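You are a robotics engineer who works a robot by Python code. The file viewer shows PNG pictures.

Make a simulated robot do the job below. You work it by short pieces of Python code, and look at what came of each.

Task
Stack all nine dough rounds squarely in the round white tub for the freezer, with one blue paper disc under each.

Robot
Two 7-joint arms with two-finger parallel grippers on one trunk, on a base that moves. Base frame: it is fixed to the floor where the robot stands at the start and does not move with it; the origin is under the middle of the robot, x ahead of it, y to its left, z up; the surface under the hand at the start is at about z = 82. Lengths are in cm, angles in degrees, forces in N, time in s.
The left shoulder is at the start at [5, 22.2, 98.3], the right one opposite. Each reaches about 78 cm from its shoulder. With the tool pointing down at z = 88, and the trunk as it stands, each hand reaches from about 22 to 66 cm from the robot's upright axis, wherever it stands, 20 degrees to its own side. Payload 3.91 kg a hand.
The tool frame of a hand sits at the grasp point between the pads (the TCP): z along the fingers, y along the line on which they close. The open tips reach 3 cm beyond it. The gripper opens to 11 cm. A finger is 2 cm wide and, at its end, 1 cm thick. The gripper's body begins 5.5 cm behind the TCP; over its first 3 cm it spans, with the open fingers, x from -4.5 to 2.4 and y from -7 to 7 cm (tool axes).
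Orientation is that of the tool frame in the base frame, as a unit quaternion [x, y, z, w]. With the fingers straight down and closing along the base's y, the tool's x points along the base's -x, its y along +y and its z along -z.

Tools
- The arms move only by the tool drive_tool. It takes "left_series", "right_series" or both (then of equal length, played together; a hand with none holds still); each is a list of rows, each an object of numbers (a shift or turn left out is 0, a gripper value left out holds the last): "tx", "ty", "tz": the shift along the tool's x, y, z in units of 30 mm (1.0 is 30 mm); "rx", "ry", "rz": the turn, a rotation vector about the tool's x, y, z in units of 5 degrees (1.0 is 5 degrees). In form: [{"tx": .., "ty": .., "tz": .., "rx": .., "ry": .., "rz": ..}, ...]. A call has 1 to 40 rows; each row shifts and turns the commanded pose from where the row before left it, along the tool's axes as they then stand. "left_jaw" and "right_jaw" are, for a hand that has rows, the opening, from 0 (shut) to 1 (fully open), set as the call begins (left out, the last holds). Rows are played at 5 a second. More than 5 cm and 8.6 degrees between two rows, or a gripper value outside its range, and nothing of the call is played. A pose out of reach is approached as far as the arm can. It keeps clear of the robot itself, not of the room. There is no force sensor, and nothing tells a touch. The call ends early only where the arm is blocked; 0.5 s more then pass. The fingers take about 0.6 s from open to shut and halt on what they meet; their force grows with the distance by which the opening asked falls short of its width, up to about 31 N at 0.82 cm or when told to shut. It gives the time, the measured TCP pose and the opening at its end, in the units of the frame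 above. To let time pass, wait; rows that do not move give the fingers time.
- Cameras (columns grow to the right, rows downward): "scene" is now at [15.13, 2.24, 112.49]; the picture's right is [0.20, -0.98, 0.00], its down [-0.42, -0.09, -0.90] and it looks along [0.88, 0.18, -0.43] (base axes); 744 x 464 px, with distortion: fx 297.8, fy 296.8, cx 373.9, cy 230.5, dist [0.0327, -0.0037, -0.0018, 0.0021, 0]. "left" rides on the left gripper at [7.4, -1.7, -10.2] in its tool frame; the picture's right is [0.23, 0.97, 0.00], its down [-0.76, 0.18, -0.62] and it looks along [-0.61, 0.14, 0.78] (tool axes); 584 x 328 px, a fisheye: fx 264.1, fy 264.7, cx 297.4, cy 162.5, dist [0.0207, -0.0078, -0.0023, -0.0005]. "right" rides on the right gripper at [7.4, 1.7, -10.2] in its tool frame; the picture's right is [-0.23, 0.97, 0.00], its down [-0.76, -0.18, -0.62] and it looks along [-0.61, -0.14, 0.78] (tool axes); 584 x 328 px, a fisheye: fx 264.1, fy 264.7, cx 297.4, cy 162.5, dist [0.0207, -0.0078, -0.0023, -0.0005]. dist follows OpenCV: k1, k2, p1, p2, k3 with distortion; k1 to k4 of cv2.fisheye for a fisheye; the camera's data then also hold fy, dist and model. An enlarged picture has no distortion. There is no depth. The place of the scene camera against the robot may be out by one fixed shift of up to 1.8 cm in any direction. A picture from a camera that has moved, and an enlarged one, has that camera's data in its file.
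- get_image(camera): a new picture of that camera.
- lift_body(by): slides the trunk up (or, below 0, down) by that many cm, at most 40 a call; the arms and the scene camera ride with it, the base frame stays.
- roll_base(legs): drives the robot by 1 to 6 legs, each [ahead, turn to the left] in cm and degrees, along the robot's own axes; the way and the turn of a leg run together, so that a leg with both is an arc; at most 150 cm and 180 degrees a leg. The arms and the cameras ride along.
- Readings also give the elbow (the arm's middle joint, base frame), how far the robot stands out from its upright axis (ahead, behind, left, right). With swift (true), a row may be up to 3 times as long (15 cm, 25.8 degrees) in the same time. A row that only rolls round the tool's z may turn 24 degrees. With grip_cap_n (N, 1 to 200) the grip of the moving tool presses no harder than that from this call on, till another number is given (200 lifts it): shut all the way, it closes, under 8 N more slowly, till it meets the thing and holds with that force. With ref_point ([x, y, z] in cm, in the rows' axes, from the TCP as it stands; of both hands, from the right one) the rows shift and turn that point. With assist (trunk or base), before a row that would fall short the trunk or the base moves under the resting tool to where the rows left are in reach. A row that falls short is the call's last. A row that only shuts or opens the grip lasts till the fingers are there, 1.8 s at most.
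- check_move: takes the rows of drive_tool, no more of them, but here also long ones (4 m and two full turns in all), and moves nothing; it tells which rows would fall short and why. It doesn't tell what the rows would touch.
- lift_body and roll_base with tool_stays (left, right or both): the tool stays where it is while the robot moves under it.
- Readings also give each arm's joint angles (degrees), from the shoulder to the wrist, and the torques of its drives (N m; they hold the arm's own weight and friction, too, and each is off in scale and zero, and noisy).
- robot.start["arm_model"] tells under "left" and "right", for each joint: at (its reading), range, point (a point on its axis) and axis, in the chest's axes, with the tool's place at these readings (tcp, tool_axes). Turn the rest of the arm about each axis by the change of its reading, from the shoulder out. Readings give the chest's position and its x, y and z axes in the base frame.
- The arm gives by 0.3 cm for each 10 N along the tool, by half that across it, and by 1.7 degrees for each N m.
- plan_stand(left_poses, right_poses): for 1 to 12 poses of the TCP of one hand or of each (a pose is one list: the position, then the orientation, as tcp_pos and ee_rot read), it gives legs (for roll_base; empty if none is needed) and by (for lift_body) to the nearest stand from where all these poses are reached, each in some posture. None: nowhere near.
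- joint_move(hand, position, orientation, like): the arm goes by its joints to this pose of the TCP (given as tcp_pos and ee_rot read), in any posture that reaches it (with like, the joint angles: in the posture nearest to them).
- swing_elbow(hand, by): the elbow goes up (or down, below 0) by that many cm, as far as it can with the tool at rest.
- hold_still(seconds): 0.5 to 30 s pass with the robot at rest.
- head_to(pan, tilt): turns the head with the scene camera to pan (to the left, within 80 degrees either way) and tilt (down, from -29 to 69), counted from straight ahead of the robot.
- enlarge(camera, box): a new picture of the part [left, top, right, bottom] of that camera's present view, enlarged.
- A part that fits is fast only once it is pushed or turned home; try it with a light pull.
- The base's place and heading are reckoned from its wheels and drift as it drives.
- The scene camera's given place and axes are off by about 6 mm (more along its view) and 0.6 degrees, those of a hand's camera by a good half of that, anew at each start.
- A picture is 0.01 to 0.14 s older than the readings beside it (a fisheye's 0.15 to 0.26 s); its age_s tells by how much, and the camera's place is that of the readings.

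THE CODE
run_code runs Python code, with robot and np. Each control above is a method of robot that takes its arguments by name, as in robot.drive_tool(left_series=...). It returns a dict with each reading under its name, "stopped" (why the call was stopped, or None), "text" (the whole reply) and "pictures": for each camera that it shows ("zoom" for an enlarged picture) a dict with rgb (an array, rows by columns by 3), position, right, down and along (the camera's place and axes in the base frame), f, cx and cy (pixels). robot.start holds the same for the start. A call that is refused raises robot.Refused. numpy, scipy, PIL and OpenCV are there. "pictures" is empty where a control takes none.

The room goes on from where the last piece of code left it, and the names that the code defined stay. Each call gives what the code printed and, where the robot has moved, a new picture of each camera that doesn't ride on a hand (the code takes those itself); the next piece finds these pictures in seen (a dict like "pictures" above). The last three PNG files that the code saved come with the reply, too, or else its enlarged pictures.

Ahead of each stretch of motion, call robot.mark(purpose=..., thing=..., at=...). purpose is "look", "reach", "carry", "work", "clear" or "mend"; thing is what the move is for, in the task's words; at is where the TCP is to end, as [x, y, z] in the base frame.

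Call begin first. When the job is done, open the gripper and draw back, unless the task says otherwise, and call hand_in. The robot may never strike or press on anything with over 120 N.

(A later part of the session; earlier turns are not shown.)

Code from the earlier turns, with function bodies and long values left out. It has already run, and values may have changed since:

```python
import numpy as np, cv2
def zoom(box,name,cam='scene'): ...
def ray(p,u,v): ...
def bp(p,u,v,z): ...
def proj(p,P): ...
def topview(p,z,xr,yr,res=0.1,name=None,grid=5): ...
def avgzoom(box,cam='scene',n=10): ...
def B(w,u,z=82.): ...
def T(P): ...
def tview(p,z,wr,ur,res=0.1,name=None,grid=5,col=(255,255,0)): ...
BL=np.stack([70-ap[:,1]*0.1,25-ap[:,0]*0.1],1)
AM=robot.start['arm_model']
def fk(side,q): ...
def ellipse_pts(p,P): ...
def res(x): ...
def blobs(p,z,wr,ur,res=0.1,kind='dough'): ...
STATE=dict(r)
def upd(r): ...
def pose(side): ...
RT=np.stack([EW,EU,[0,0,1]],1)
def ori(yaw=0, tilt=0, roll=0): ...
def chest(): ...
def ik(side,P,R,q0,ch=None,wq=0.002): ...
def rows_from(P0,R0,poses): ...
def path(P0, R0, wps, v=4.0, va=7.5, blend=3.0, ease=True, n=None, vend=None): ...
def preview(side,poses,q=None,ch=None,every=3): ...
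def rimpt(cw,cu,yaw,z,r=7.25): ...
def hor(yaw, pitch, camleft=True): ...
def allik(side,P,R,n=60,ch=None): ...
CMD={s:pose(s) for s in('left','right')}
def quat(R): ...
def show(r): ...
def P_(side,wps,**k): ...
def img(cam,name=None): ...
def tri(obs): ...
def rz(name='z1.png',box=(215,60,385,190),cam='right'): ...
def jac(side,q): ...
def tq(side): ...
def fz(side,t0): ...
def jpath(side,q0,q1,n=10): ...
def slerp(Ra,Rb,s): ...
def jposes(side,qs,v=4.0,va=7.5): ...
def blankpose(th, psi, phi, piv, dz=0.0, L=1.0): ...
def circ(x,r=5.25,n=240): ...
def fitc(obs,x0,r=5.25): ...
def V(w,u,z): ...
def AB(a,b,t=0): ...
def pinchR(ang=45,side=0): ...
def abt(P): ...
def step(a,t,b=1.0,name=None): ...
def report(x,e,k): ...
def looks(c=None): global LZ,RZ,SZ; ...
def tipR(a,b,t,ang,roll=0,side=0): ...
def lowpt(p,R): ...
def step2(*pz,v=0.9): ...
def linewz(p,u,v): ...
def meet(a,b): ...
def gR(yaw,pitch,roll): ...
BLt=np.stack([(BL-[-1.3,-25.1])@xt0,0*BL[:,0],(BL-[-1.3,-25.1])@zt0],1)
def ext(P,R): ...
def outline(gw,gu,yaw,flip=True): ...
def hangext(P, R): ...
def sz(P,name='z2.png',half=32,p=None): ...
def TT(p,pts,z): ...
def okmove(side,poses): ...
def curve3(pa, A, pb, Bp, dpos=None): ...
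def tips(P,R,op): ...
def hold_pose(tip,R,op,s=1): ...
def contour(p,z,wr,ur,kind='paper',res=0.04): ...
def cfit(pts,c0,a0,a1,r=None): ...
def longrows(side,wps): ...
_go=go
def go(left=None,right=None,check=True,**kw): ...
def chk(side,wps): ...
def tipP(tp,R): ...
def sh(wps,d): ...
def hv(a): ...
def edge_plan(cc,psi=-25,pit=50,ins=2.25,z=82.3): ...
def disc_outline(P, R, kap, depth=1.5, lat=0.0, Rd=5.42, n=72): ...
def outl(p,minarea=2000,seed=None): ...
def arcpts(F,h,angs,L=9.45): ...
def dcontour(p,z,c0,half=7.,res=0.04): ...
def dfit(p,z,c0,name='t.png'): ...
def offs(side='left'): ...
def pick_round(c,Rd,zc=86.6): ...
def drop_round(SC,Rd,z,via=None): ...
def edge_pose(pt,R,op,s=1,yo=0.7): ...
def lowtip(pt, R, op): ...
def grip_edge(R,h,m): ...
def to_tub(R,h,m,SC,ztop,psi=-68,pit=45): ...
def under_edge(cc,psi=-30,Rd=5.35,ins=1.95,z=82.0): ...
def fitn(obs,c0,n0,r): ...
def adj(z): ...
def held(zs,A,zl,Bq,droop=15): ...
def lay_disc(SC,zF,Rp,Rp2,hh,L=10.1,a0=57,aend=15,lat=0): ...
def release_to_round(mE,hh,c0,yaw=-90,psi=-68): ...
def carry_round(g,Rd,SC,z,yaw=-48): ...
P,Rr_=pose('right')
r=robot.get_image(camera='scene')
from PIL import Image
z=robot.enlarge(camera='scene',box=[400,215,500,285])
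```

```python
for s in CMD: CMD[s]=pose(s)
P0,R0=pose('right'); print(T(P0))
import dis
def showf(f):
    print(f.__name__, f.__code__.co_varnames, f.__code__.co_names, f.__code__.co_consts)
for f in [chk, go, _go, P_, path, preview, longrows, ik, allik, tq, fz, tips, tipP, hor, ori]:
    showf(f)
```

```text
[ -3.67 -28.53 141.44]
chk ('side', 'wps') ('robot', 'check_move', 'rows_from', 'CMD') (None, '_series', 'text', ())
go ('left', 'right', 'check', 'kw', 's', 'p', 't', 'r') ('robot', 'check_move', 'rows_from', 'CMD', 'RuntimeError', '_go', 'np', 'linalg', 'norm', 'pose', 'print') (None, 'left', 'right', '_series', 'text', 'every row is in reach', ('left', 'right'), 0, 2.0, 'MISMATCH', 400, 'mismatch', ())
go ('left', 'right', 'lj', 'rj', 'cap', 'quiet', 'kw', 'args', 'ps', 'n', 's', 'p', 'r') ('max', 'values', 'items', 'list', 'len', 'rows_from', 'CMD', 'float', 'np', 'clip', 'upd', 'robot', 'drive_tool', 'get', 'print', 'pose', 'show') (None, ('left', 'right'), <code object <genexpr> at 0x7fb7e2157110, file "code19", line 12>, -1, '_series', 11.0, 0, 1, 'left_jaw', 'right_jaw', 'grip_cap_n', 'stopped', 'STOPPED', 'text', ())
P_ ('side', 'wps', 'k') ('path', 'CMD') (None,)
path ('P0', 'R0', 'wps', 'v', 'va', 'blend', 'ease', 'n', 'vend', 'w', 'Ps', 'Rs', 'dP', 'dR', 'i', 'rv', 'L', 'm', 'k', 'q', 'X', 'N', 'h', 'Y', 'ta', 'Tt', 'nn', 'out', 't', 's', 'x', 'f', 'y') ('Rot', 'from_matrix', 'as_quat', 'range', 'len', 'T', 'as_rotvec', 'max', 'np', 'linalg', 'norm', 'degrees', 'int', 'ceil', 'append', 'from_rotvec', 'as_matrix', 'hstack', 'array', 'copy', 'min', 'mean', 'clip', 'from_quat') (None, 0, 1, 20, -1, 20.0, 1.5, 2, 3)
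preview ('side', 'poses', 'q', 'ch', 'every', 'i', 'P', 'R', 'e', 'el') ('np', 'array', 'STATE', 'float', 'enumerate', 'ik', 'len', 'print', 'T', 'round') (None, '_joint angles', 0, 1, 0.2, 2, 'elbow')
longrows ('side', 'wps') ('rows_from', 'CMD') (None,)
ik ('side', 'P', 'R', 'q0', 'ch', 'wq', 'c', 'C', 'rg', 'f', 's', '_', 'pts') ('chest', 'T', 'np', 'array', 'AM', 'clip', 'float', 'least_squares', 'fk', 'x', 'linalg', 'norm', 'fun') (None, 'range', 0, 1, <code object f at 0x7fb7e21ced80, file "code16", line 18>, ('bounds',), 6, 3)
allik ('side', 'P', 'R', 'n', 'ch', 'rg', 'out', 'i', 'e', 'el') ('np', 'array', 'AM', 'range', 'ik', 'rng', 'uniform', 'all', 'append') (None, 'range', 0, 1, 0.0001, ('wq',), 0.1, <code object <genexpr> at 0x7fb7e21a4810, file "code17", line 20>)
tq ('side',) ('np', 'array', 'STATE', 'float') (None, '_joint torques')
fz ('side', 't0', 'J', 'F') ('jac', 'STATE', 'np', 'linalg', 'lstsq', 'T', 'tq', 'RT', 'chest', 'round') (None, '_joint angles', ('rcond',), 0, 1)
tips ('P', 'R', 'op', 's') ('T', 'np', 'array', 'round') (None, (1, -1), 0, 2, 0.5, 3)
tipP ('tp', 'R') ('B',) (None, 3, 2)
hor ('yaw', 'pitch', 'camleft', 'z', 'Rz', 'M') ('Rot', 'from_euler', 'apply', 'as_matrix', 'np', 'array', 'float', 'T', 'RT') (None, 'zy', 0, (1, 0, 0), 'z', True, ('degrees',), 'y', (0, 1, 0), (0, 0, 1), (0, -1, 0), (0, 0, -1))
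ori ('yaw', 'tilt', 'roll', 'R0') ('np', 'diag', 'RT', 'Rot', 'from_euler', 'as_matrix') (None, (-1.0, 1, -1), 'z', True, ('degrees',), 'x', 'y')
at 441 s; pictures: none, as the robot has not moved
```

```python
def laywps(wg=-6,ug=-15,psi=-10,pend=10,L=55):
    th=psi+7
    e=np.array([np.cos(np.radians(th)),np.sin(np.radians(th))])
    g=np.array([wg,ug],float)
    out=[]
    for al,s,pit,ps in [(76,-20,56,psi-8),(66,-15,54,psi),(50,-6,42,psi),(35,0,30,psi),(20,0.3,18,psi),(8,0.3,pend+2,psi),(0,0,pend,psi)]:
        a=np.radians(al); d=L+s-L*np.cos(a)
        p=g+d*e; z=82.4+L*np.sin(a)+(5*np.sin(np.radians(pend)) if al<10 else 0)+(2 if al>70 else 0)
        out.append((B(p[0],p[1],z),gR(ps,pit,180)))
    return out
for kw in [dict(),dict(ug=-20,psi=-3),dict(ug=-18,psi=0,pend=20)]:
    wps=laywps(**kw)
    print(kw,[np.round(T(p),1).tolist() for p,_ in wps])
    print(chk('right',wps))
wps=laywps()
preview('right',P_('right',wps))
```

```text
{} [[15.7, -16.1, 137.8], [11.6, -15.9, 132.6], [7.6, -15.7, 124.5], [3.9, -15.5, 113.9], [-2.4, -15.2, 101.2], [-5.2, -15.0, 90.9], [-6.0, -15.0, 83.3]]
right hand would fall short: row 1, 2, 3, 4, 5, 6, 7 (row 1: joint 2 at its end (1 is at the shoulder); short by 23.2 cm and 25.0 degrees; another posture of the arm reaches the last pose; with assist the robot looks for a place from which the rows are in reach)
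{'ug': -20, 'psi': -3} [[15.6, -18.5, 137.8], [11.6, -18.8, 132.6], [7.6, -19.0, 124.5], [3.9, -19.3, 113.9], [-2.4, -19.7, 101.2], [-5.2, -19.9, 90.9], [-6.0, -20.0, 83.3]]
right hand would fall short: row 1, 2, 3, 4, 5, 6, 7 (row 1: joint 2 at its end (1 is at the shoulder); short by 22.0 cm and 31.0 degrees; another posture of the arm reaches the last pose; with assist the robot looks for a place from which the rows are in reach)
{'ug': -18, 'psi': 0, 'pend': 20} [[15.5, -15.4, 137.8], [11.5, -15.9, 132.6], [7.5, -16.3, 124.5], [3.9, -16.8, 113.9], [-2.4, -17.6, 101.2], [-5.2, -17.9, 91.8], [-6.0, -18.0, 84.1]]
right hand would fall short: row 1, 2, 3, 4, 5, 6, 7 (row 1: joint 2 at its end (1 is at the shoulder); short by 23.5 cm and 35.0 degrees; another posture of the arm reaches the last pose; with assist the robot looks for a place from which the rows are in reach)
0 [ -2.6 -27.9 141.2] [-39. 147.  90.  88. -82. 106. 158.] 0.65 elbow [-31. -36. 142.]
1 [  0.3 -26.  140.7] [-41. 147.  90.  89. -82. 101. 156.] 2.54 elbow [-31. -37. 142.]
2 [  3.5 -23.9 140.1] [-43. 147.  90.  91. -83.  96. 154.] 4.67 elbow [-30. -37. 141.]
3 [  6.7 -21.9 139.5] [-46. 147.  90.  92. -84.  90. 152.] 6.86 elbow [-30. -37. 140.]
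4 [  9.9 -19.8 138.9] [-48. 147.  90.  92. -84.  85. 150.] 9.12 elbow [-29. -38. 139.]
5 [ 13.2 -17.7 138.2] [-50. 147.  90.  93. -85.  79. 147.] 11.46 elbow [-28. -38. 139.]
6 [ 14.6 -16.3 136.8] [-53. 147.  90.  94. -86.  75. 144.] 12.06 elbow [-28. -38. 138.]
7 [ 12.8 -16.  134.1] [-54. 147.  90.  97. -87.  74. 144.] 9.61 elbow [-27. -38. 137.]
8 [ 10.7 -15.9 130.8] [-56. 147.  90. 102. -91.  73. 147.] 6.85 elbow [-27. -39. 136.]
9 [  9.  -15.8 127.4] [ -60.  147.   90.  108. -100.   72.  154.] 4.56 elbow [-26. -39. 135.]
10 [  7.5 -15.7 123.9] [ -64.  147.   90.  115. -110.   73.  162.] 2.85 elbow [-25. -39. 133.]
11 [  6.2 -15.6 120.3] [ -66.  147.   86.  122. -120.   72.  171.] 1.82 elbow [-25. -40. 132.]
12 [  4.9 -15.6 116.7] [ -66.  147.   81.  124. -125.   70.  172.] 3.35 elbow [-25. -40. 132.]
13 [  3.5 -15.5 113.1] [ -66.  144.   77.  127. -129.   66.  172.] 6.28 elbow [-26. -41. 132.]
14 [  1.8 -15.4 109.7] [ -66.  139.   72.  132. -135.   62.  172.] 9.05 elbow [-28. -42. 131.]
15 [  0.1 -15.3 106.2] [ -66.  132.   67.  137. -142.   59.  172.] 11.72 elbow [-31. -43. 130.]
16 [ -1.6 -15.2 102.8] [ -66.  124.   59.  143. -151.   54.  172.] 14.24 elbow [-35. -45. 128.]
17 [ -2.9 -15.2  99.2] [ -66.  118.   52.  144. -160.   48.  172.] 16.6 elbow [-38. -46. 127.]
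18 [ -3.9 -15.1  95.5] [ -66.  114.   46.  144. -164.   44.  172.] 18.94 elbow [-40. -46. 126.]
19 [ -4.9 -15.1  91.8] [ -66.  113.   44.  144. -164.   42.  172.] 21.47 elbow [-40. -46. 126.]
20 [ -5.5 -15.   88. ] [ -66.  112.   41.  144. -164.   41.  172.] 24.04 elbow [-41. -46. 126.]
21 [ -5.9 -15.   84.5] [ -66.  111.   38.  143. -164.   39.  172.] 26.39 elbow [-41. -46. 125.]
22 [ -6.  -15.   83.3] [ -66.  111.   37.  142. -164.   38.  172.] 27.25 elbow [-41. -46. 125.]
at 441 s; pictures: scene
```

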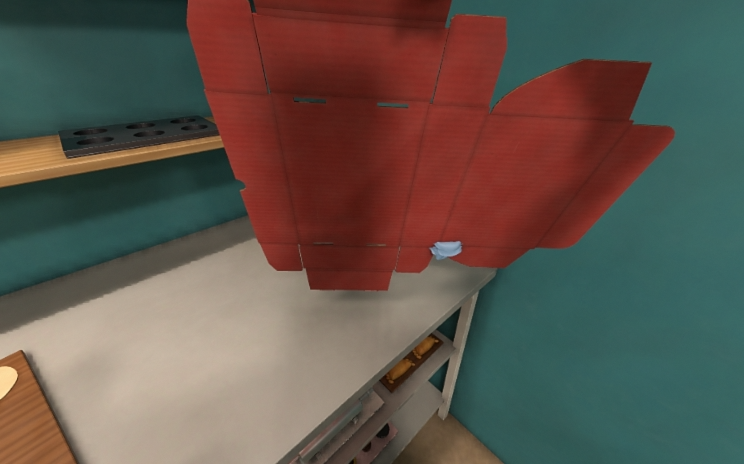

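```python
print([j['range'] for j in AM['right']['joints']] if 'joints' in AM['right'] else AM['right'].keys())
print([j['range'] for j in AM['left']['joints']] if 'joints' in AM['left'] else '')
c,C=chest(); print(T(c),C)
for (w,u,z,ps,pit) in [(-6,-15,83.3,-10,10),(-6,-25,83.3,-10,10),(-6,-25,85,-20,30),(-6,-15,85,-20,30),(4,-20,114,-20,30)]:
    print((w,u,z,ps,pit))
    sols=allik('right',B(w,u,z),gR(ps,pit,180),n=30)
    for s in sols[:8]:
        print('   ',np.round(s[0]) if isinstance(s,tuple) else np.round(s), np.round(T(s[-1])) if isinstance(s,tuple) else '')
```

```text
dict_keys(['at', 'range', 'point', 'axis', 'slides', 'tcp', 'tool_axes'])

[-35.25   6.01 122.02] [[ 0.98  0.22  0.  ]
 [-0.22  0.98 -0.  ]
 [-0.    0.    1.  ]]
(-6, -15, 83.3, -10, 10)
    [-35. -23.  -2. 104. -84.  21. -32.] [-88.  11.  98.]
    [  42.   30. -118.  104.  -55.  -84.   27.] [-80. -28. 102.]
    [ -31.   -3.  -18.  104.   11.    5. -113.] [-94.   3.  96.]
    [ -0.  32. -66. 104. -77. -50.  11.] [-93. -18.  96.]
    [ -24.   12.  -32.  104.   82.   19. -172.] [-96.  -4.  95.]
    [ -26.    9.  -29.  104. -102.  -16.   10.] [-96.  -3.  95.]
    [  24.   35.  -96.  104.  115.   69. -161.] [-86. -25.  99.]
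    [ -29.    2.  -22.  104.   56.    8. -154.] [-95.   1.  95.]
(-6, -25, 83.3, -10, 10)
    [ 12.  47. -73. 104. -73. -50.  26.] [-93. -26. 101.]
    [-21.  20. -21. 104. -98. -10.  20.] [-97.  -9.  95.]
    [-25.   9. -11. 104. -47.   3. -39.] [-96.  -4.  94.]
    [ -22.   19.  -20.  104.   81.    9. -159.] [-97.  -9.  95.]
    [   1.   44.  -58.  104.  103.   41. -157.] [-95. -23.  99.]
    [ 166.  147.  144.  104.   95.   25. -162.] [-98. -16.  97.]
    [ -23.  -23.   16.  104. -100.   36.  -12.] [-85.   7.  96.]
    [  55.   40. -130.  104.  125.   79. -138.] [-81. -33. 107.]
(-6, -25, 85, -20, 30)
    [  47.   48. -106.  118.  -26.  -72.   16.] [-85. -33. 107.]
    [-18.  18. -23. 118. -23. -41. -53.] [-96.  -9.  94.]
    [  3.  41. -53. 118. -31. -55. -16.] [-94. -23.  99.]
    [  76.   32. -142.  118.  -17.  -82.   42.] [-74. -34. 114.]
    [ -25.  -23.    4.  118.   11.  -35. -125.] [-85.   8.  96.]
    [  51.   47. -110.  118.  154.   73. -162.] [-84. -33. 108.]
    [ 12.  46. -64. 118. 149.  59. 172.] [-93. -26. 101.]
    [-24.   1. -11. 118. -11. -35. -81.] [-93.  -1.  94.]
(-6, -15, 85, -20, 30)
    [ -9.  20. -50. 117. -44. -58. -29.] [-93. -12.  94.]
    [-36. -23. -15. 117. -22. -25. -97.] [-89.  11.  99.]
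    [  63.   20. -130.  117.  -13.  -95.   33.] [-71. -29. 108.]
    [  59.   23. -125.  117.  164.   94. -151.] [-72. -29. 107.]
    [-36. -23. -15. 117. 158.  25.  83.] [-89.  11.  99.]
    [ 34.  32. -97. 117. -31. -84.   5.] [-82. -27. 100.]
    [  7.  29. -68. 117. 140.  70. 165.] [-89. -20.  95.]
    [-19.  11. -39. 117. 135.  49. 139.] [-94.  -6.  94.]
(4, -20, 114, -20, 30)
    [  60.   25.  -57.  129. -164.  103.  152.] [-72. -31. 109.]
    [ 104.   33. -101.  129. -143.   84. -172.] [-74. -34. 128.]
    [ 99.  34. -96. 129.  35. -87.   4.] [-74. -34. 126.]
    [ 30.  -8. -29. 129. 164. 103. 106.] [-69. -13.  98.]
    [ 23. -23. -22. 129. -27. -97. -91.] [-67.  -5.  98.]
    [  69.   30.  -66.  129.   22. -100.  -19.] [-73. -33. 113.]
    [ 143.   12. -139.  129. -135.   56. -138.] [-73. -22. 145.]
at 441 s; pictures: none, as the robot has not moved
```

```python
print(np.array(AM['right']['range']).tolist()); print(np.array(AM['right']['axis']).round(2).tolist())
def laywps2(wg,ug,psi,pend,u0=-30,w0=5,L=55):
    th=psi+7
    e=np.array([np.cos(np.radians(th)),np.sin(np.radians(th))])
    g=np.array([wg,ug],float)
    out=[(B(w0,u0,140),gR(psi,54,180))]
    for al,s,pit,ps in [(66,-18,54,psi),(50,-8,42,psi),(35,0,30,psi),(20,0.3,max(18,pend),psi),(8,0.3,pend+2,psi),(0,0,pend,psi)]:
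        a=np.radians(al); d=L+s-L*np.cos(a)
        p=g+d*e; z=82.4+L*np.sin(a)+(5*np.sin(np.radians(pend)) if al<10 else 0)
        out.append((B(p[0],p[1],z),gR(ps,pit,180)))
    return out
for psi in (10,25,40,55):
  for ug in (-35,-45):
    wps=laywps2(-6,ug,psi,15,u0=ug+8,w0=2)
    ps=P_('right',wps,v=25,va=40)
    r=robot.check_move(right_series=rows_from(*CMD['right'],ps))
    print(psi,ug,len(ps),r['text'][:260])
print(r.keys())
```

```text
[[-66.0, 170.0], [-23.0, 147.0], [-147.0, 147.0], [2.0, 144.0], [-164.0, 164.0], [-115.0, 115.0], [-172.0, 172.0]]
[[0.0, -1.0, 0.0], [0.57, 0.0, -0.82], [0.78, -0.29, 0.55], [-0.6, -0.15, 0.78], [0.34, 0.84, 0.43], [-0.93, 0.38, 0.0], [-0.0, 0.0, -1.0]]
10 -35 6 right hand would fall short: row 4, 5, 6 (row 4: joint 1, 5 at its end (1 is at the shoulder); short by 0.4 cm and 1.0 degrees; another posture of the arm reaches the last pose; with assist the robot looks for a place from which the rows are in reach)
10 -45 6 right hand would fall short: row 5, 6 (row 5: joint 1 at its end (1 is at the shoulder); short by 6.1 cm and 3.0 degrees; another posture of the arm reaches the last pose; with assist the robot looks for a place from which the rows are in reach)
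25 -35 6 right hand would fall short: row 5, 6 (row 5: joint 1 at its end (1 is at the shoulder); short by 5.6 cm and 2.0 degrees; another posture of the arm reaches the last pose; with assist the robot looks for a place from which the rows are in reach)
25 -45 6 right hand would fall short: row 5, 6 (row 5: joint 1 at its end (1 is at the shoulder); short by 6.7 cm and 3.0 degrees; another posture of the arm reaches the last pose; with assist the robot looks for a place from which the rows are in reach)
40 -35 7 right hand would fall short: row 6, 7 (row 6: joint 1 at its end (1 is at the shoulder); short by 7.5 cm and 2.0 degrees; another posture of the arm reaches the last pose; with assist the robot looks for a place from which the rows are in reach)
40 -45 7 right hand would fall short: row 6, 7 (row 6: joint 1 at its end (1 is at the shoulder); short by 10.0 cm and 4.0 degrees; another posture of the arm reaches the last pose; with assist the robot looks for a place from which the rows are in reach)
55 -35 7 right hand would fall short: row 6, 7 (row 6: joint 1, 2 at its end (1 is at the shoulder); short by 8.0 cm and 3.0 degrees; another posture of the arm reaches the last pose; with assist the robot looks for a place from which the rows are in reach)
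55 -45 7 right hand would fall short: row 6, 7 (row 6: joint 1 at its end (1 is at the shoulder); short by 11.7 cm and 5.0 degrees; the last pose is in reach with the trunk moved by -15.0 cm; with assist the robot looks for a place from which the rows are in reach)
dict_keys(['stopped', 'text', 'right hand would fall short', 'pictures'])
at 441 s; pictures: scene
```

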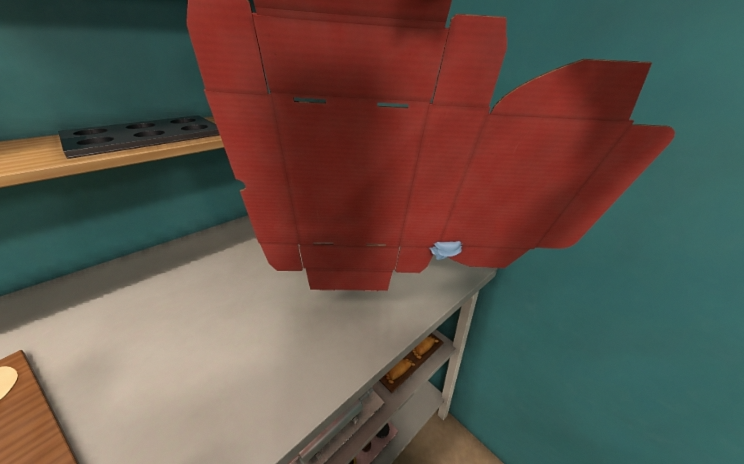

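```python
def laywps3(wg,ug,psi,pend,dz=20,w0=2,u0=None,psi0=None,L=55):
    th=psi+7
    e=np.array([np.cos(np.radians(th)),np.sin(np.radians(th))])
    g=np.array([wg,ug],float)
    out=[]
    for d,z,pit in [(12,139,54),(11,131,52),(9,122,42),(6,113,30)]:
        p=g+d*e
        out.append((B(p[0],p[1],z),gR(psi,pit,180)))
    out.append((B(wg,ug,82.4+5*np.sin(np.radians(pend))+dz),gR(psi,pend,180)))
    return out
for wg in (-6,):
 for psi in (0,10,20,30):
  for ug in (-22,-28,-34):
    wps=laywps3(wg,ug,psi,15)
    r=robot.check_move(right_series=rows_from(*CMD['right'],P_('right',wps,v=20,va=25)))
    print(wg,psi,ug,r['text'][:130])
```

```text
-6 0 -22 right hand would fall short: row 1, 2, 3, 5, 6 (row 1: joint 2 at its end (1 is at the shoulder); short by 1.6 cm and 5.0 degrees;
-6 0 -28 right hand would fall short: row 5, 6 (row 5: joint 1, 7 at its end (1 is at the shoulder); short by 3.4 cm and 5.0 degrees; anoth
-6 0 -34 right hand would fall short: row 5, 6 (row 5: joint 1, 5 at its end (1 is at the shoulder); short by 1.5 cm and 2.0 degrees; anoth
-6 10 -22 right hand would fall short: row 1, 2, 3, 5, 6 (row 1: joint 2 at its end (1 is at the shoulder); short by 0.9 cm and 3.0 degrees;
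-6 10 -28 right hand would fall short: row 3, 5, 6 (row 3: joint 2 at its end (1 is at the shoulder); short by 0.8 cm and 3.0 degrees; anoth
-6 10 -34 right hand would fall short: row 6 (row 6: joint 1, 5 at its end (1 is at the shoulder); short by 4.6 cm and 7.0 degrees; another 
-6 20 -22 right hand would fall short: row 2, 3, 4, 6, 7 (row 2: joint 2 at its end (1 is at the shoulder); short by 2.9 cm and 11.0 degrees
-6 20 -28 right hand would fall short: row 6, 7 (row 6: joint 1, 5 at its end (1 is at the shoulder); short by 0.7 cm and 1.0 degrees; anoth
-6 20 -34 right hand would fall short: row 7 (row 7: joint 1 at its end (1 is at the shoulder); short by 4.1 cm and 6.0 degrees; another pos
-6 30 -22 right hand would fall short: row 3, 4, 6, 7 (row 3: joint 2 at its end (1 is at the shoulder); short by 3.2 cm and 15.0 degrees; a
-6 30 -28 right hand would fall short: row 7 (row 7: joint 1 at its end (1 is at the shoulder); short by 4.9 cm and 7.0 degrees; another pos
-6 30 -34 every row is in reach
at 441 s; pictures: scene
```

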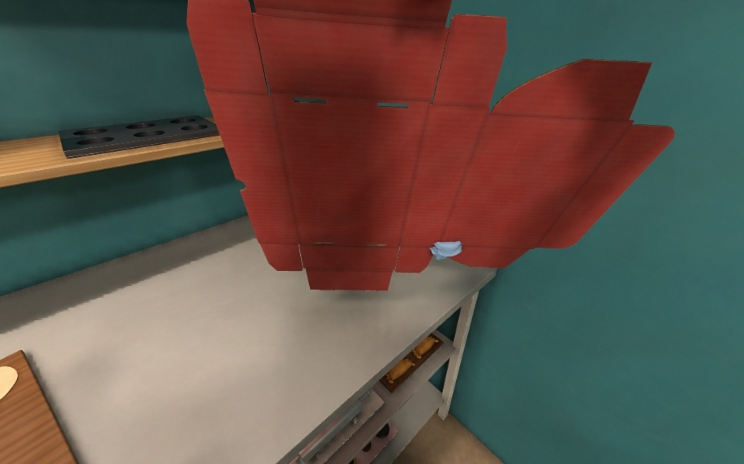

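```python
def laywps4(wg,ug,psi,pend,dz,u0=-30):
    th=psi+7
    e=np.array([np.cos(np.radians(th)),np.sin(np.radians(th))])
    g=np.array([wg,ug],float)
    ze=82.4+5*np.sin(np.radians(pend))+dz
    out=[]
    for f,d,pit in [(0,10,54),(0.33,8,45),(0.66,5,max(33,pend))]:
        p=g+d*e; p[1]+=(u0-ug)*(1-f) if ug>u0 else 0
        out.append((B(p[0],p[1],138+(ze-138)*f),gR(psi,pit,180)))
    out.append((B(wg,ug,ze),gR(psi,pend,180)))
    return out
for dz in (25,30):
 for pend in (15,25):
  for psi in (0,10,20):
   line=[]
   for ug in (-22,-27,-32):
    wps=laywps4(-6,ug,psi,pend,dz)
    r=robot.check_move(right_series=rows_from(*CMD['right'],P_('right',wps,v=8,va=12)))
    t=r['text']
    line.append('OK' if t.startswith('every') else t[t.find('(row'):t.find('degrees')].replace(' at its end (1 is at the shoulder)',''))
   print(dz,pend,psi,line)
```

```text
25 15 0 ['(row 9: joint 4, 7; short by 5.4 cm and 9.0 ', '(row 9: joint 1, 4, 5, 7; short by 2.5 cm and 4.0 ', '(row 9: joint 1, 5; short by 1.1 cm and 2.0 ']
25 15 10 ['(row 10: joint 4; short by 3.8 cm and 6.0 ', '(row 9: joint 1, 4, 5; short by 0.9 cm and 1.0 ', '(row 10: joint 1, 5; short by 1.7 cm and 3.0 ']
25 15 20 ['(row 10: joint 1, 4, 5; short by 0.9 cm and 2.0 ', '(row 11: joint 1, 5; short by 1.7 cm and 3.0 ', '(row 11: joint 1; short by 0.8 cm and 1.0 ']
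25 25 0 ['(row 8: joint 4, 7; short by 3.7 cm and 3.0 ', '(row 8: joint 4; short by 0.6 cm and 0.0 ', 'OK']
25 25 10 ['(row 9: joint 4; short by 2.1 cm and 2.0 ', 'OK', 'OK']
25 25 20 ['OK', 'OK', 'OK']
30 15 0 ['(row 8: joint 4; short by 4.0 cm and 7.0 ', '(row 8: joint 4; short by 1.9 cm and 4.0 ', '(row 9: joint 1, 4, 5; short by 0.4 cm and 1.0 ']
30 15 10 ['(row 9: joint 4; short by 2.8 cm and 5.0 ', '(row 10: joint 4, 5; short by 0.6 cm and 1.0 ', 'OK']
30 15 20 ['(row 11: joint 4; short by 2.0 cm and 4.0 ', 'OK', 'OK']
30 25 0 ['(row 8: joint 4; short by 2.5 cm and 2.0 ', '(row 9: joint 4; short by 2.4 cm and 2.0 ', 'OK']
30 25 10 ['(row 9: joint 4; short by 1.1 cm and 1.0 ', 'OK', 'OK']
30 25 20 ['(row 10: joint 4; short by 0.6 cm and 1.0 ', 'OK', 'OK']
at 441 s; pictures: scene
```

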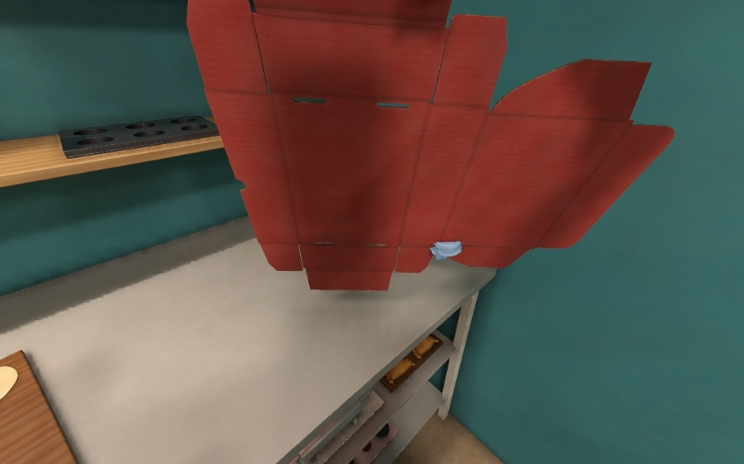

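```python
wps=laywps4(-4,-27,10,25,26.5)
ps=P_('right',wps,v=2.2,va=4.5)
print(len(ps), robot.check_move(right_series=rows_from(*CMD['right'],ps))['text'][:200])
robot.mark(purpose='mend',thing='box blank with the stuck blue paper discs',at=B(-4,-27,86).tolist())
go(right=ps)
print(T(pose('right')[0]),STATE['right_joint angles'],STATE['right_width'])
```

```text
27 every row is in reach
left wuz [ 5.57 23.47 92.81] off [ 0.    0.01 -0.03] rot [0. 0. 0.] w 5.07 q [66.0, 85.0, -89.0, 129.0, 73.0, -74.0, 12.0] elb [ -5.  49. 121.]
right wuz [ -4.09 -26.86 110.97] off [-0.09  0.14 -0.04] rot [-0.4 -0.1 -0.2] w 0.22 q [-64.0, 104.0, 54.0, 140.0, -153.0, 29.0, 158.0] elb [-44. -45. 125.]
t 447.0 stopped None
[ -4.09 -26.86 110.97] [-64.2, 104.5, 53.8, 139.9, -153.0, 29.2, 157.5] 0.22
at 447 s; pictures: scene
```

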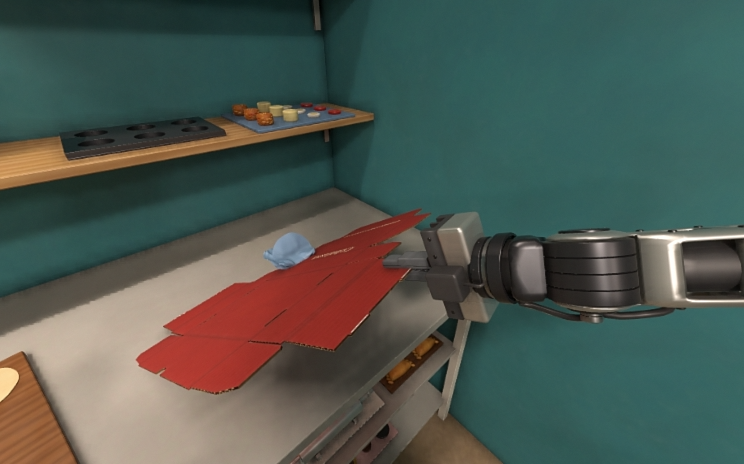

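```python
z=robot.enlarge(camera='scene',box=[250,220,330,280]); Image.fromarray(z['pictures']['zoom']['rgb']).save('z0.png')
r=upd(robot.lift_body(by=-25.5,tool_stays='left'))
print(r['text'][:900])
for s in CMD: CMD[s]=pose(s)
print(T(pose('right')[0]),T(pose('left')[0]))
```

```text
time_s: 451.8
left_tcp_pos: [41.14, 33.36, 92.9]
left_ee_rot: [0.399, 0.917, 0.002, -0.002]
left_width: 5.07
left_joint angles: [103.7, 80.7, -70.8, 124.4, 111.9, -115.4, 14.3]
left_joint torques: [5.22, -1.46, 4.04, -1.21, -0.17, 0.04, 0.01]
left_elbow: [27.25, 55.11, 98.65]
right_tcp_pos: [42.88, -18.0, 85.57]
right_ee_rot: [0.702, -0.464, 0.298, -0.45]
right_width: 0.24
right_joint angles: [-61.4, 104.5, 51.0, 140.0, -154.4, 28.4, 159.1]
right_joint torques: [3.75, 4.17, 5.56, -0.61, -0.14, -0.36, 0.05]
right_elbow: [7.57, -45.08, 99.86]
trunk travel left (down, up): [-20.9, 27.3]
robot x, y, heading: [5.32, 7.2, -12.5]
stands out: [45.4, 29.3, 57.7, 57.2]
chest position: [5.11, 7.4, 96.72]
chest axes: [[0.9766, -0.2151, 0.0001], [0.2151, 0.9766, 0.0], [-0.0001, 0.0, 1.0]]
head pan, tilt: [-17.9, 32.1]
[ -4.05 -27.02  85.57] [ 5.59 23.46 92.9 ]
at 452 s; pictures: scene, z0.png
```

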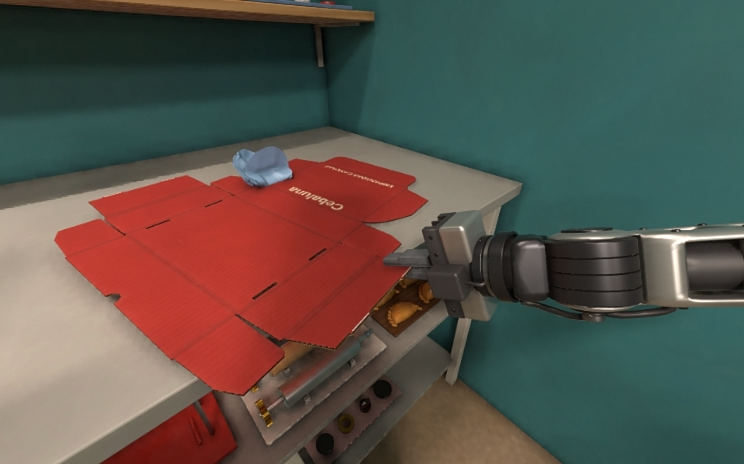

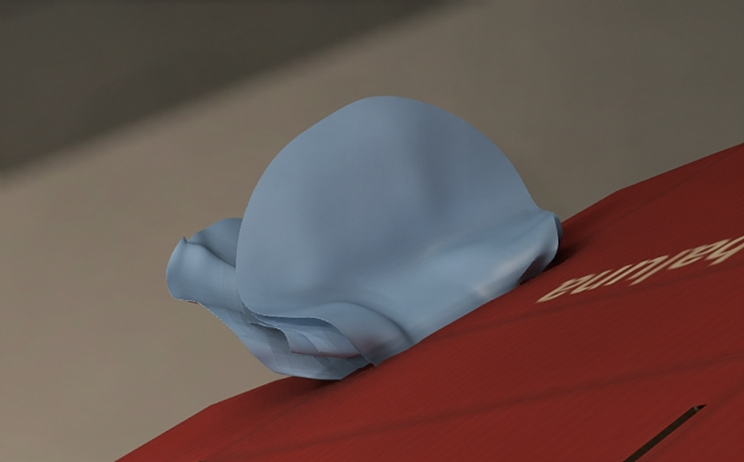

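```python
z1=robot.enlarge(camera='scene',box=[222,138,302,194])['pictures']['zoom']; Image.fromarray(z1['rgb']).save('z0.png')
r=img('right','r0.png')
ZA=z1
print(T(z1['position']))
P0,R0=pose('right')
for d in [V(-4,-7,0),V(-3,-8,2),V(-5,-6,2)]:
    wps=[(P0+d,R0),(P0+d+V(2,-3,10),R0)]
    print(chk('right',wps)[:150])
```

```text
[-23.67  -3.15 109.6 ]
every row is in reach
every row is in reach
every row is in reach
at 452 s; pictures: scene, z0.png, r0.png
```

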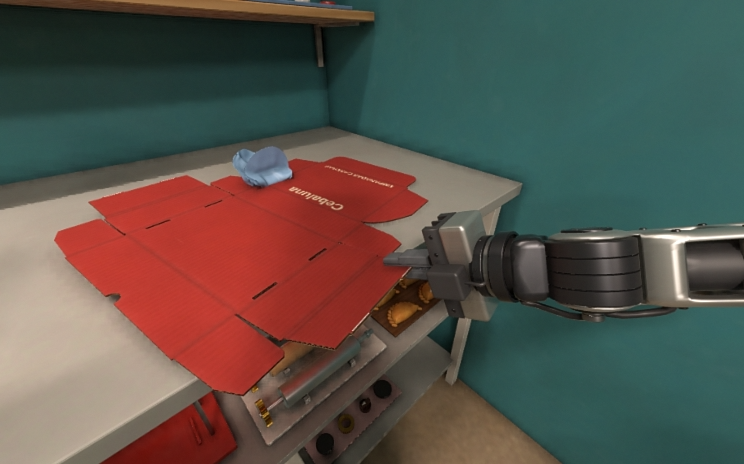

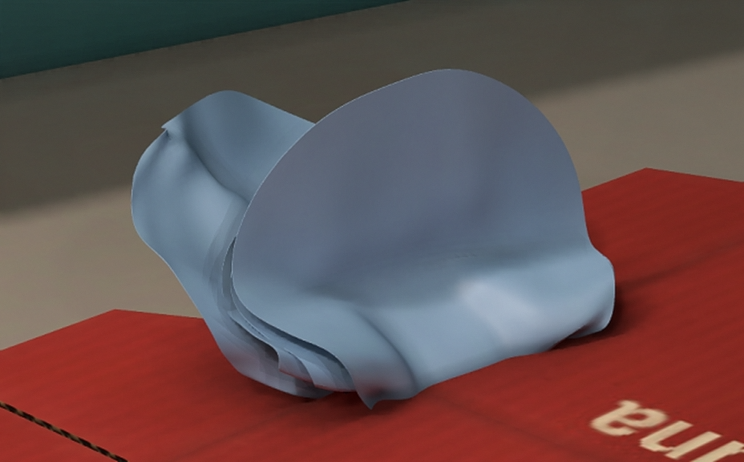

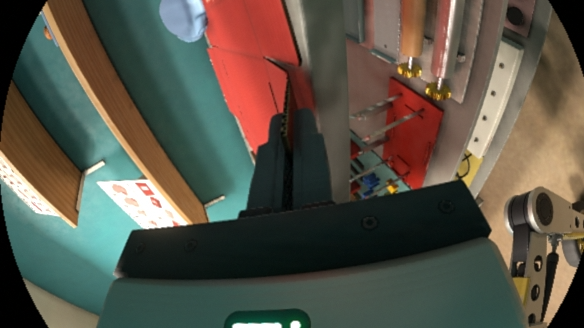

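```python
for nm,(u,v) in dict(left9=(371,407),right9=(608,328),mid9=(500,365)).items():
    for z in (82.4,83.4):
        print(nm,z,T(bp(ZA,u,v,z)))
p=img('scene')
tview(p,82.6,(-15,60),(-70,30),res=0.15,name='t.png',grid=10)
```

```text
left9 82.4 [ 38.17 -26.91  82.4 ]
left9 83.4 [ 35.89 -26.04  83.4 ]
right9 82.4 [ 38.77 -34.46  82.4 ]
right9 83.4 [ 36.48 -33.31  83.4 ]
mid9 82.4 [ 38.42 -30.86  82.4 ]
mid9 83.4 [ 36.14 -29.84  83.4 ]
at 452 s; pictures: t.png
```

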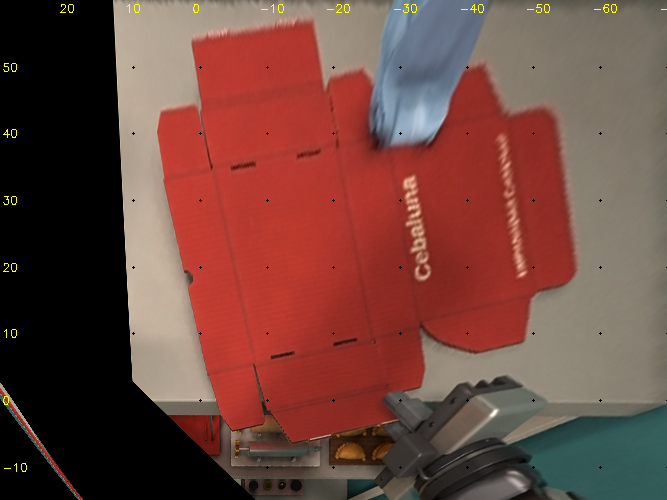

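```python
P0,R0=pose('right'); PL,RL=pose('left')
robot.mark(purpose='clear',thing='box blank',at=(P0+V(2,-12,12)).tolist())
wr=[(P0+V(-1.5,-2.0,0.3),R0),(P0+V(-3.5,-7,1.5),R0),(P0+V(0,-11,7),gR(10,28,165)),(P0+V(6,-9,14),gR(12,30,140))]
pr=[(P0,R0)]*2+P_('right',wr,v=2.5,va=6)
pl=P_('left',[(B(10,22,99),ori(-62,15)),(B(16,15,100),ori(-65,35))],n=len(pr))
print(len(pr),robot.check_move(right_series=rows_from(*CMD['right'],pr),left_series=rows_from(*CMD['left'],pl))['text'][:300])
go(left=pl,right=pr,rj=2.6,lj=3.5,cap=200)
```

```text
15 every row is in reach
left wuz [15.89 15.06 99.97] off [-0.11  0.06 -0.03] rot [-0.1  0.2 -0. ] w 3.45 q [100.0, 74.0, -63.0, 108.0, 106.0, -88.0, -1.0] elb [-1. 45. 99.]
right wuz [  1.76 -36.11  99.48] off [-0.19 -0.09 -0.09] rot [-0.3 -0.3 -0.1] w 2.66 q [-40.0, 115.0, 54.0, 110.0, -71.0, 34.0, 52.0] elb [-42. -44. 106.]
t 455.2 stopped None
at 455 s; pictures: scene
```

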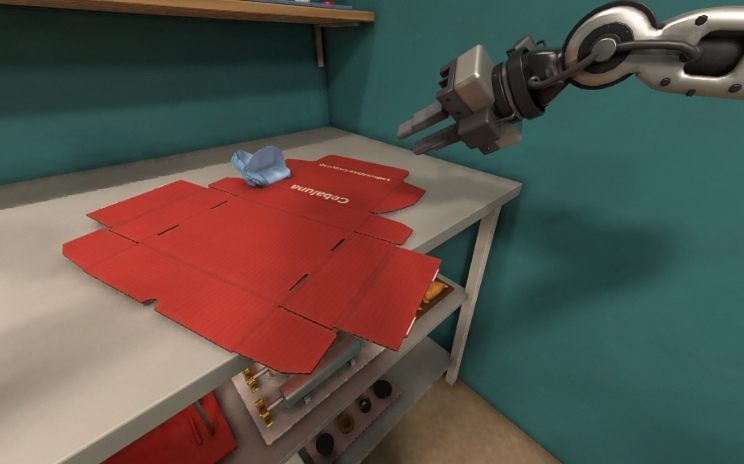

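```python
robot.mark(purpose='reach',thing='stuck blue paper discs',at=B(37,-28,88).tolist())
r=upd(robot.roll_base(legs=[[12.5,-15]])); print(r['stopped'],r['robot x, y, heading'])
r=upd(robot.head_to(pan=12,tilt=28))
for s in CMD: CMD[s]=pose(s)
print(T(chest()[0]),T(pose('left')[0]),T(pose('right')[0]))
p=img('scene'); print(T(p['position']))
ZB=sz(B(37,-29,86),'z0.png',half=34,p=p)
L=img('left','l0.png')
```

```text
None [16.38, 3.56, -27.7]
[-24.92  -0.64  96.6 ] [26.93 -5.46 99.85] [ -0.15 -51.14  99.35]
[-12.03  -8.58 110.41]
at 458 s; pictures: scene, z0.png, l0.png
```

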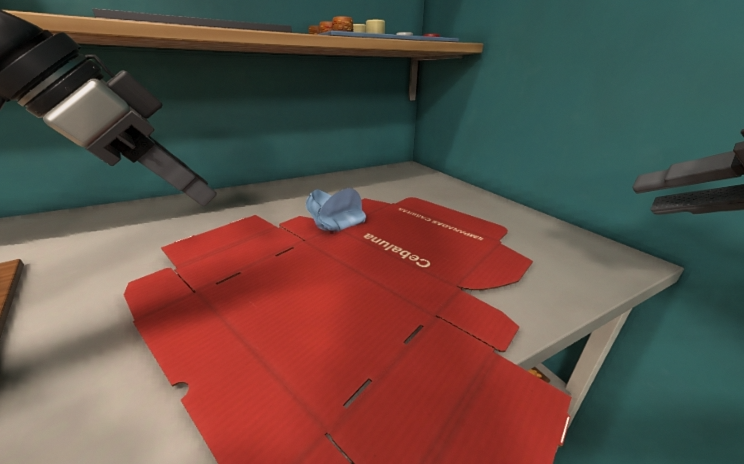

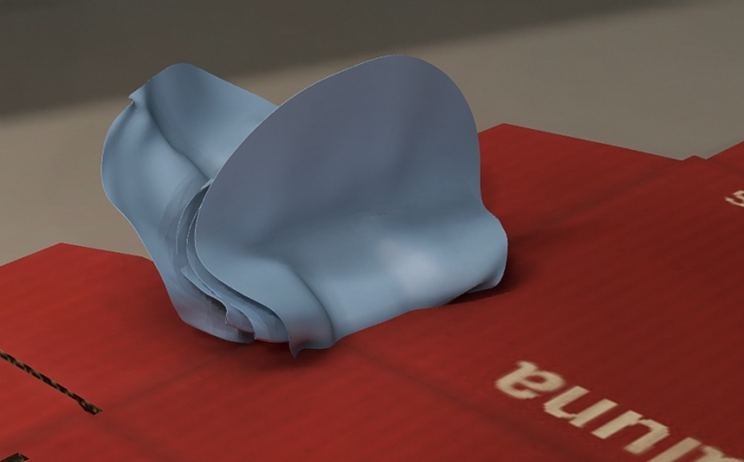

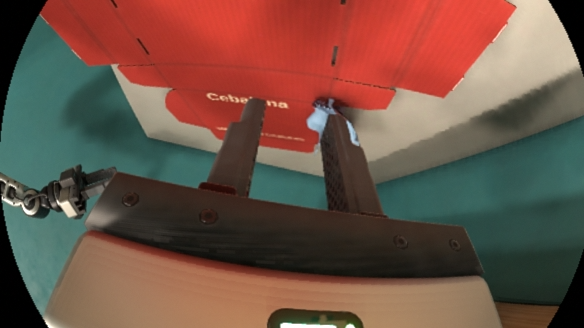

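```python
Rs=gR(10,32,90)
print(np.round(RT.T@Rs,2))
wl=[(B(37,-17,96),ori(-80,42))]
wr=[(B(10,-38,98),gR(12,31,110)),(B(20,-32,91),Rs)]
wr_full=wr+[(tipP((32.5,-29,85),Rs),Rs)]
wl_full=wl+[(B(39,-27,89),ori(-80,42)),(B(35.5,-27,98),ori(-80,42))]
print(chk('left',wl_full)); print(chk('right',wr_full))
preview('right',P_('right',wr_full)); preview('left',P_('left',wl_full))
```

```text
[[ 0.52  0.17  0.84]
 [ 0.09 -0.98  0.15]
 [ 0.85  0.   -0.53]]
every row is in reach
Traceback (most recent call last):
  File "code233", line 7, in <module>
    print(chk('left',wl_full)); print(chk('right',wr_full))
                                      ~~~^^^^^^^^^^^^^^^^^
  File "code158", line 2, in chk
    def chk(side,wps): return robot.check_move(**{side+'_series':rows_from(*CMD[side],wps)})['text']
                                                                 ~~~~~~~~~^^^^^^^^^^^^^^^^
  File "code16", line 27, in rows_from
    t=R0.T@(P-P0)/3.; rv=np.degrees(Rot.from_matrix(R0.T@R).as_rotvec())/5.
            ~^~~
ValueError: setting an array element with a sequence. The requested array has an inhomogeneous shape after 2 dimensions. The detected shape was (2, 3) + inhomogeneous part.
at 458 s; pictures: scene
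```

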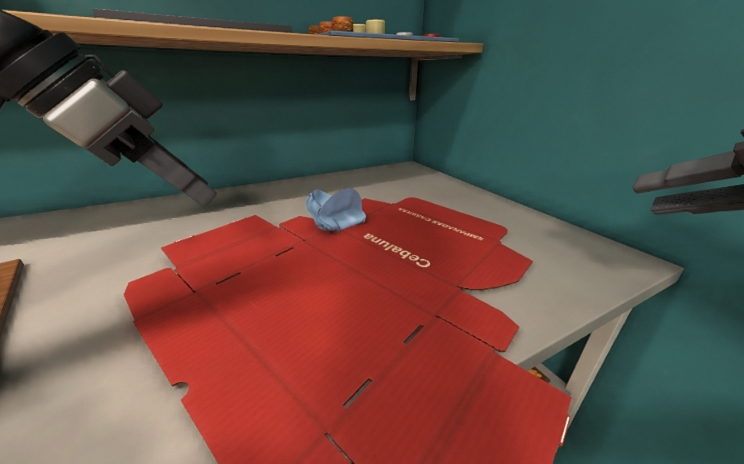

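```python
wr_full=wr+[tipP((32.5,-29,85),Rs)]
print(chk('right',wr_full))
preview('right',P_('right',wr_full)); preview('left',P_('left',wl_full))
```

```text
right hand would fall short: row 2, 3 (row 2: joint 1, 2 at its end (1 is at the shoulder); short by 5.5 cm and 7.0 degrees; another posture of the arm reaches the last pose; with assist the robot looks for a place from which the rows are in reach)
0 [  0.4 -50.4  99.3] [-41. 116.  55. 110. -71.  33.  51.] 0.0 elbow [-45. -47. 107.]
3 [  5.6 -43.8  98.6] [-47. 126.  59. 111. -72.  27.  40.] 0.0 elbow [-40. -48. 109.]
6 [ 11.4 -37.2  97. ] [-53. 140.  62. 107. -75.  23.  31.] 0.0 elbow [-32. -47. 110.]
8 [ 16.8 -33.9  93.2] [-66. 147.  72. 103. -98.  26.  38.] 0.99 elbow [-27. -47. 107.]
9 [ 19.6 -32.4  91.4] [ -66.  147.   70.  104. -104.   23.   39.] 4.32 elbow [-27. -48. 107.]
10 [ 22.7 -31.3  89.8] [ -66.  147.   68.  104. -107.   20.   41.] 7.79 elbow [-27. -48. 106.]
11 [ 26.  -30.5  88.3] [ -66.  147.   66.  104. -109.   18.   42.] 11.33 elbow [-27. -48. 106.]
12 [ 29.  -29.7  87. ] [ -66.  147.   65.  104. -110.   16.   43.] 14.5 elbow [-27. -48. 106.]
13 [ 30.  -29.4  86.6] [ -66.  147.   65.  104. -111.   16.   43.] 15.63 elbow [-27. -48. 106.]
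0 [27.8 -6.4 99.5] [ 99.  73. -64. 106. 105. -86.  -2.] 0.0 elbow [19. 28. 99.]
3 [ 35.2 -15.   96.7] [ 94.  59. -68.  87.  98. -76. -10.] 0.0 elbow [22. 21. 99.]
6 [ 38.5 -24.4  90.8] [ 89.  43. -71.  70.  93. -66. -15.] 0.0 elbow [23. 13. 97.]
9 [ 36.  -27.   96.8] [ 96.  38. -71.  67.  93. -71. -10.] 0.0 elbow [ 23.  10. 100.]
10 [ 35.5 -27.   98. ] [ 97.  37. -71.  67.  93. -73.  -9.] 0.0 elbow [ 23.  10. 100.]
at 458 s; pictures: scene
```

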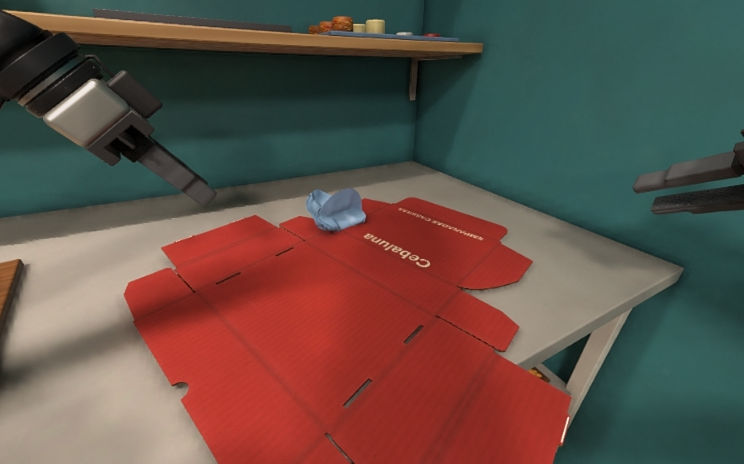

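```python
q0=np.array(STATE['right_joint angles'],float)
Pt=B(19,-32,94)
c,C=chest()
o=ik('right',Pt,Rs,np.array([114,33,-108,103,-98,26,38.]))
print(o)
q1=o[0]
o=fk('right',q0); print([np.shape(x) for x in o])
def fkw(side,q):
    P,R,pts=fk(side,q)
    return c+C@P, C@R, [c+C@x for x in pts]
print(T(fkw('right',q0)[0]))
for s in np.linspace(0,1,11):
    P,R,pts=fkw('right',q0+(q1-q0)*s)
    print(round(s,1),T(P),np.round(RT.T@R[:,2],2),'elb',T(pts[3]),'wr',T(pts[5]))
```

```text
(array([ 114.79,   25.29, -107.7 ,   96.93,  -98.62,   27.67,   35.9 ]), np.float64(0.00015293923680587425), array([-23.38, -45.66, 107.67]))
[(3,), (3, 3), (7, 3)]
[ -0.16 -51.04  99.32]
0.0 [ -0.16 -51.04  99.32] [ 0.86 -0.05 -0.51] elb [-45.15 -47.27 106.41] wr [-16.53 -50.1  108.93]
0.1 [ -6.02 -58.03  99.73] [ 0.87 -0.21 -0.45] elb [-49.9  -45.77 104.33] wr [-22.51 -54.01 108.27]
0.2 [-10.45 -62.39  98.22] [ 0.87 -0.3  -0.39] elb [-52.78 -44.82 100.5 ] wr [-26.99 -56.73 105.67]
0.3 [-11.66 -64.21  95.37] [ 0.89 -0.31 -0.34] elb [-53.31 -44.74  95.9 ] wr [-28.53 -58.31 101.83]
0.4 [ -9.01 -63.58  92.59] [ 0.92 -0.26 -0.29] elb [-51.41 -45.57  91.67] wr [-26.52 -58.71  98.13]
0.5 [ -3.28 -60.48  91.17] [ 0.96 -0.15 -0.25] elb [-47.39 -47.05  88.88] wr [-21.47 -57.68  95.89]
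0.6 [  3.75 -54.98  91.53] [ 0.97 -0.   -0.22] elb [-41.95 -48.71  88.3 ] wr [-14.76 -54.91  95.78]
0.7 [ 10.21 -47.72  92.92] [ 0.96  0.14 -0.24] elb [-35.99 -49.93  90.26] wr [ -8.04 -50.41  97.47]
0.8 [ 14.9  -40.13  94.1 ] [ 0.92  0.24 -0.31] elb [-30.43 -50.1   94.58] wr [ -2.58 -44.75  99.96]
0.9 [ 17.65 -34.25  94.28] [ 0.87  0.25 -0.42] elb [-26.06 -48.76 100.69] wr [  1.1  -39.09 102.26]
1.0 [ 19. -32.  94.] [ 0.84  0.15 -0.53] elb [-23.38 -45.66 107.67] wr [  3.13 -34.8  104.07]
at 458 s; pictures: none, as the robot has not moved
```

```python
for Pa,Ra in [(B(2,-38,101),gR(10,32,100)),(B(0,-42,101),gR(10,32,110)),(B(8,-36,101),gR(10,32,100))]:
    qa=ik('right',Pa,Ra,q0)[0]; print(np.round(qa))
    for tgt in [B(12,-32,97),B(19,-32,95)]:
        qb=ik('right',tgt,Rs,q1)[0]
        X=np.array([T(fkw('right',qa+(qb-qa)*s)[0]) for s in np.linspace(0,1,21)])
        print('  ',np.round(qb),'min',X.min(0),'max',X.max(0))
```

```text
[-42. 122.  64. 120. -71.  35.  21.]
   [ 122.   37. -107.  112.  -98.   32.   38.] min [ -9.54 -56.38  97.  ] max [ 12.   -32.   103.11]
   [ 116.   25. -107.   96.  -96.   29.   34.] min [-10.08 -60.29  95.  ] max [ 19.   -32.   103.18]
[-43. 116.  64. 116. -64.  39.  18.]
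   [ 122.   37. -107.  112.  -98.   32.   38.] min [ -9.74 -56.6   97.  ] max [ 12.   -32.   101.98]
   [ 116.   25. -107.   96.  -96.   29.   34.] min [-10.5  -60.24  94.39] max [ 19.   -32.   101.97]
[-46. 135.  65. 112. -74.  30.  28.]
   [ 122.   37. -107.  112.  -98.   32.   38.] min [-11.47 -61.15  97.  ] max [ 12.   -32.   105.61]
   [ 116.   25. -107.   96.  -96.   29.   34.] min [-12.25 -65.15  94.68] max [ 19.   -32.   105.63]
at 458 s; pictures: none, as the robot has not moved
```

```python
robot.mark(purpose='reach',thing='stuck blue paper discs',at=B(37,-17,96).tolist())
pl=P_('left',wl,v=2.5,va=5)
pr=P_('right',[(B(1,-38,101),gR(10,32,100))],n=len(pl))
go(left=pl,right=pr)
qb=ik('right',B(10,-33,98),Rs,q1)[0]
try:
    r=upd(robot.joint_move(hand='right',position=B(10,-33,98).tolist(),orientation=list(map(float,quat(Rs))),like=[float(x) for x in qb]))
    print(r['stopped'],STATE['right_joint angles'],STATE['time_s'])
except robot.Refused as e: print('refused',e)
for s in CMD: CMD[s]=pose(s)
L=img('left','l0.png'); Rr=img('right','r0.png')
```

```text
left wuz [ 36.98 -16.73  96.02] off [-0.02  0.27  0.02] rot [ 0.2 -0.1 -0. ] w 3.45 q [92.0, 56.0, -67.0, 82.0, 97.0, -74.0, -13.0] elb [22. 19. 98.]
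right wuz [  0.9  -37.82 100.97] off [-0.1   0.18 -0.03] rot [ 0.1 -0.  -0.2] w 2.66 q [-41.0, 120.0, 63.0, 122.0, -70.0, 35.0, 20.0] elb [-43. -47. 109.]
t 460.7 stopped None
None [119.7, 42.0, -102.2, 114.2, -95.2, 35.7, 33.9] 466.6
at 467 s; pictures: scene, l0.png, r0.png
```

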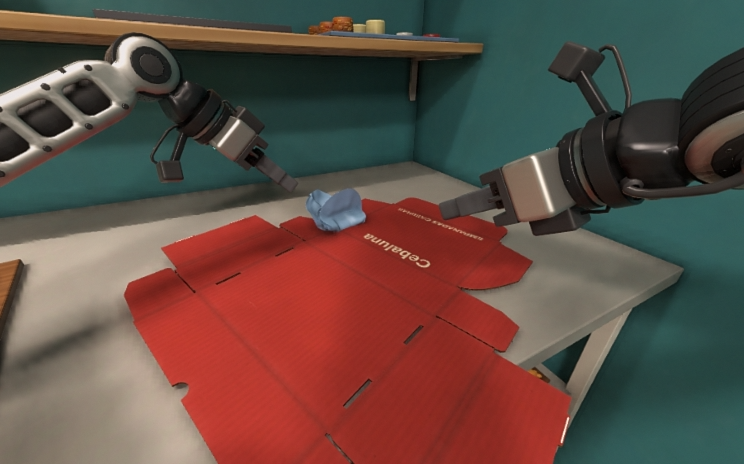

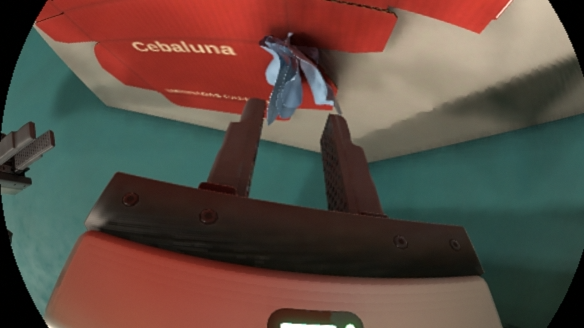

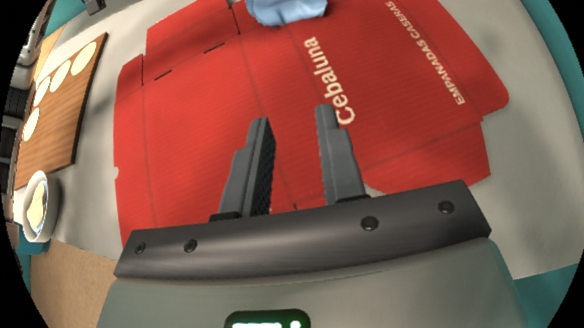

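```python
def uz(cam,box,name,flip=False):
    z=robot.enlarge(camera=cam,box=[int(round(x)) for x in box])['pictures']['zoom']
    a=z['rgb'].astype(float)
    a=np.clip(255*(a/255)**0.8,0,255).astype(np.uint8)
    if flip: a=a[::-1,::-1]
    Image.fromarray(np.ascontiguousarray(a)).save(name); return z
ZL=uz('left',[215,20,385,130],'z1.png',flip=True); print(ZL['rgb'].shape, T(ZL['position']))
ZB=uz('scene',[295,180,379,236],'z0.png')
```

```text
(584, 584, 3) [33.16 -5.04 98.53]
at 467 s; pictures: z1.png, z0.png
```

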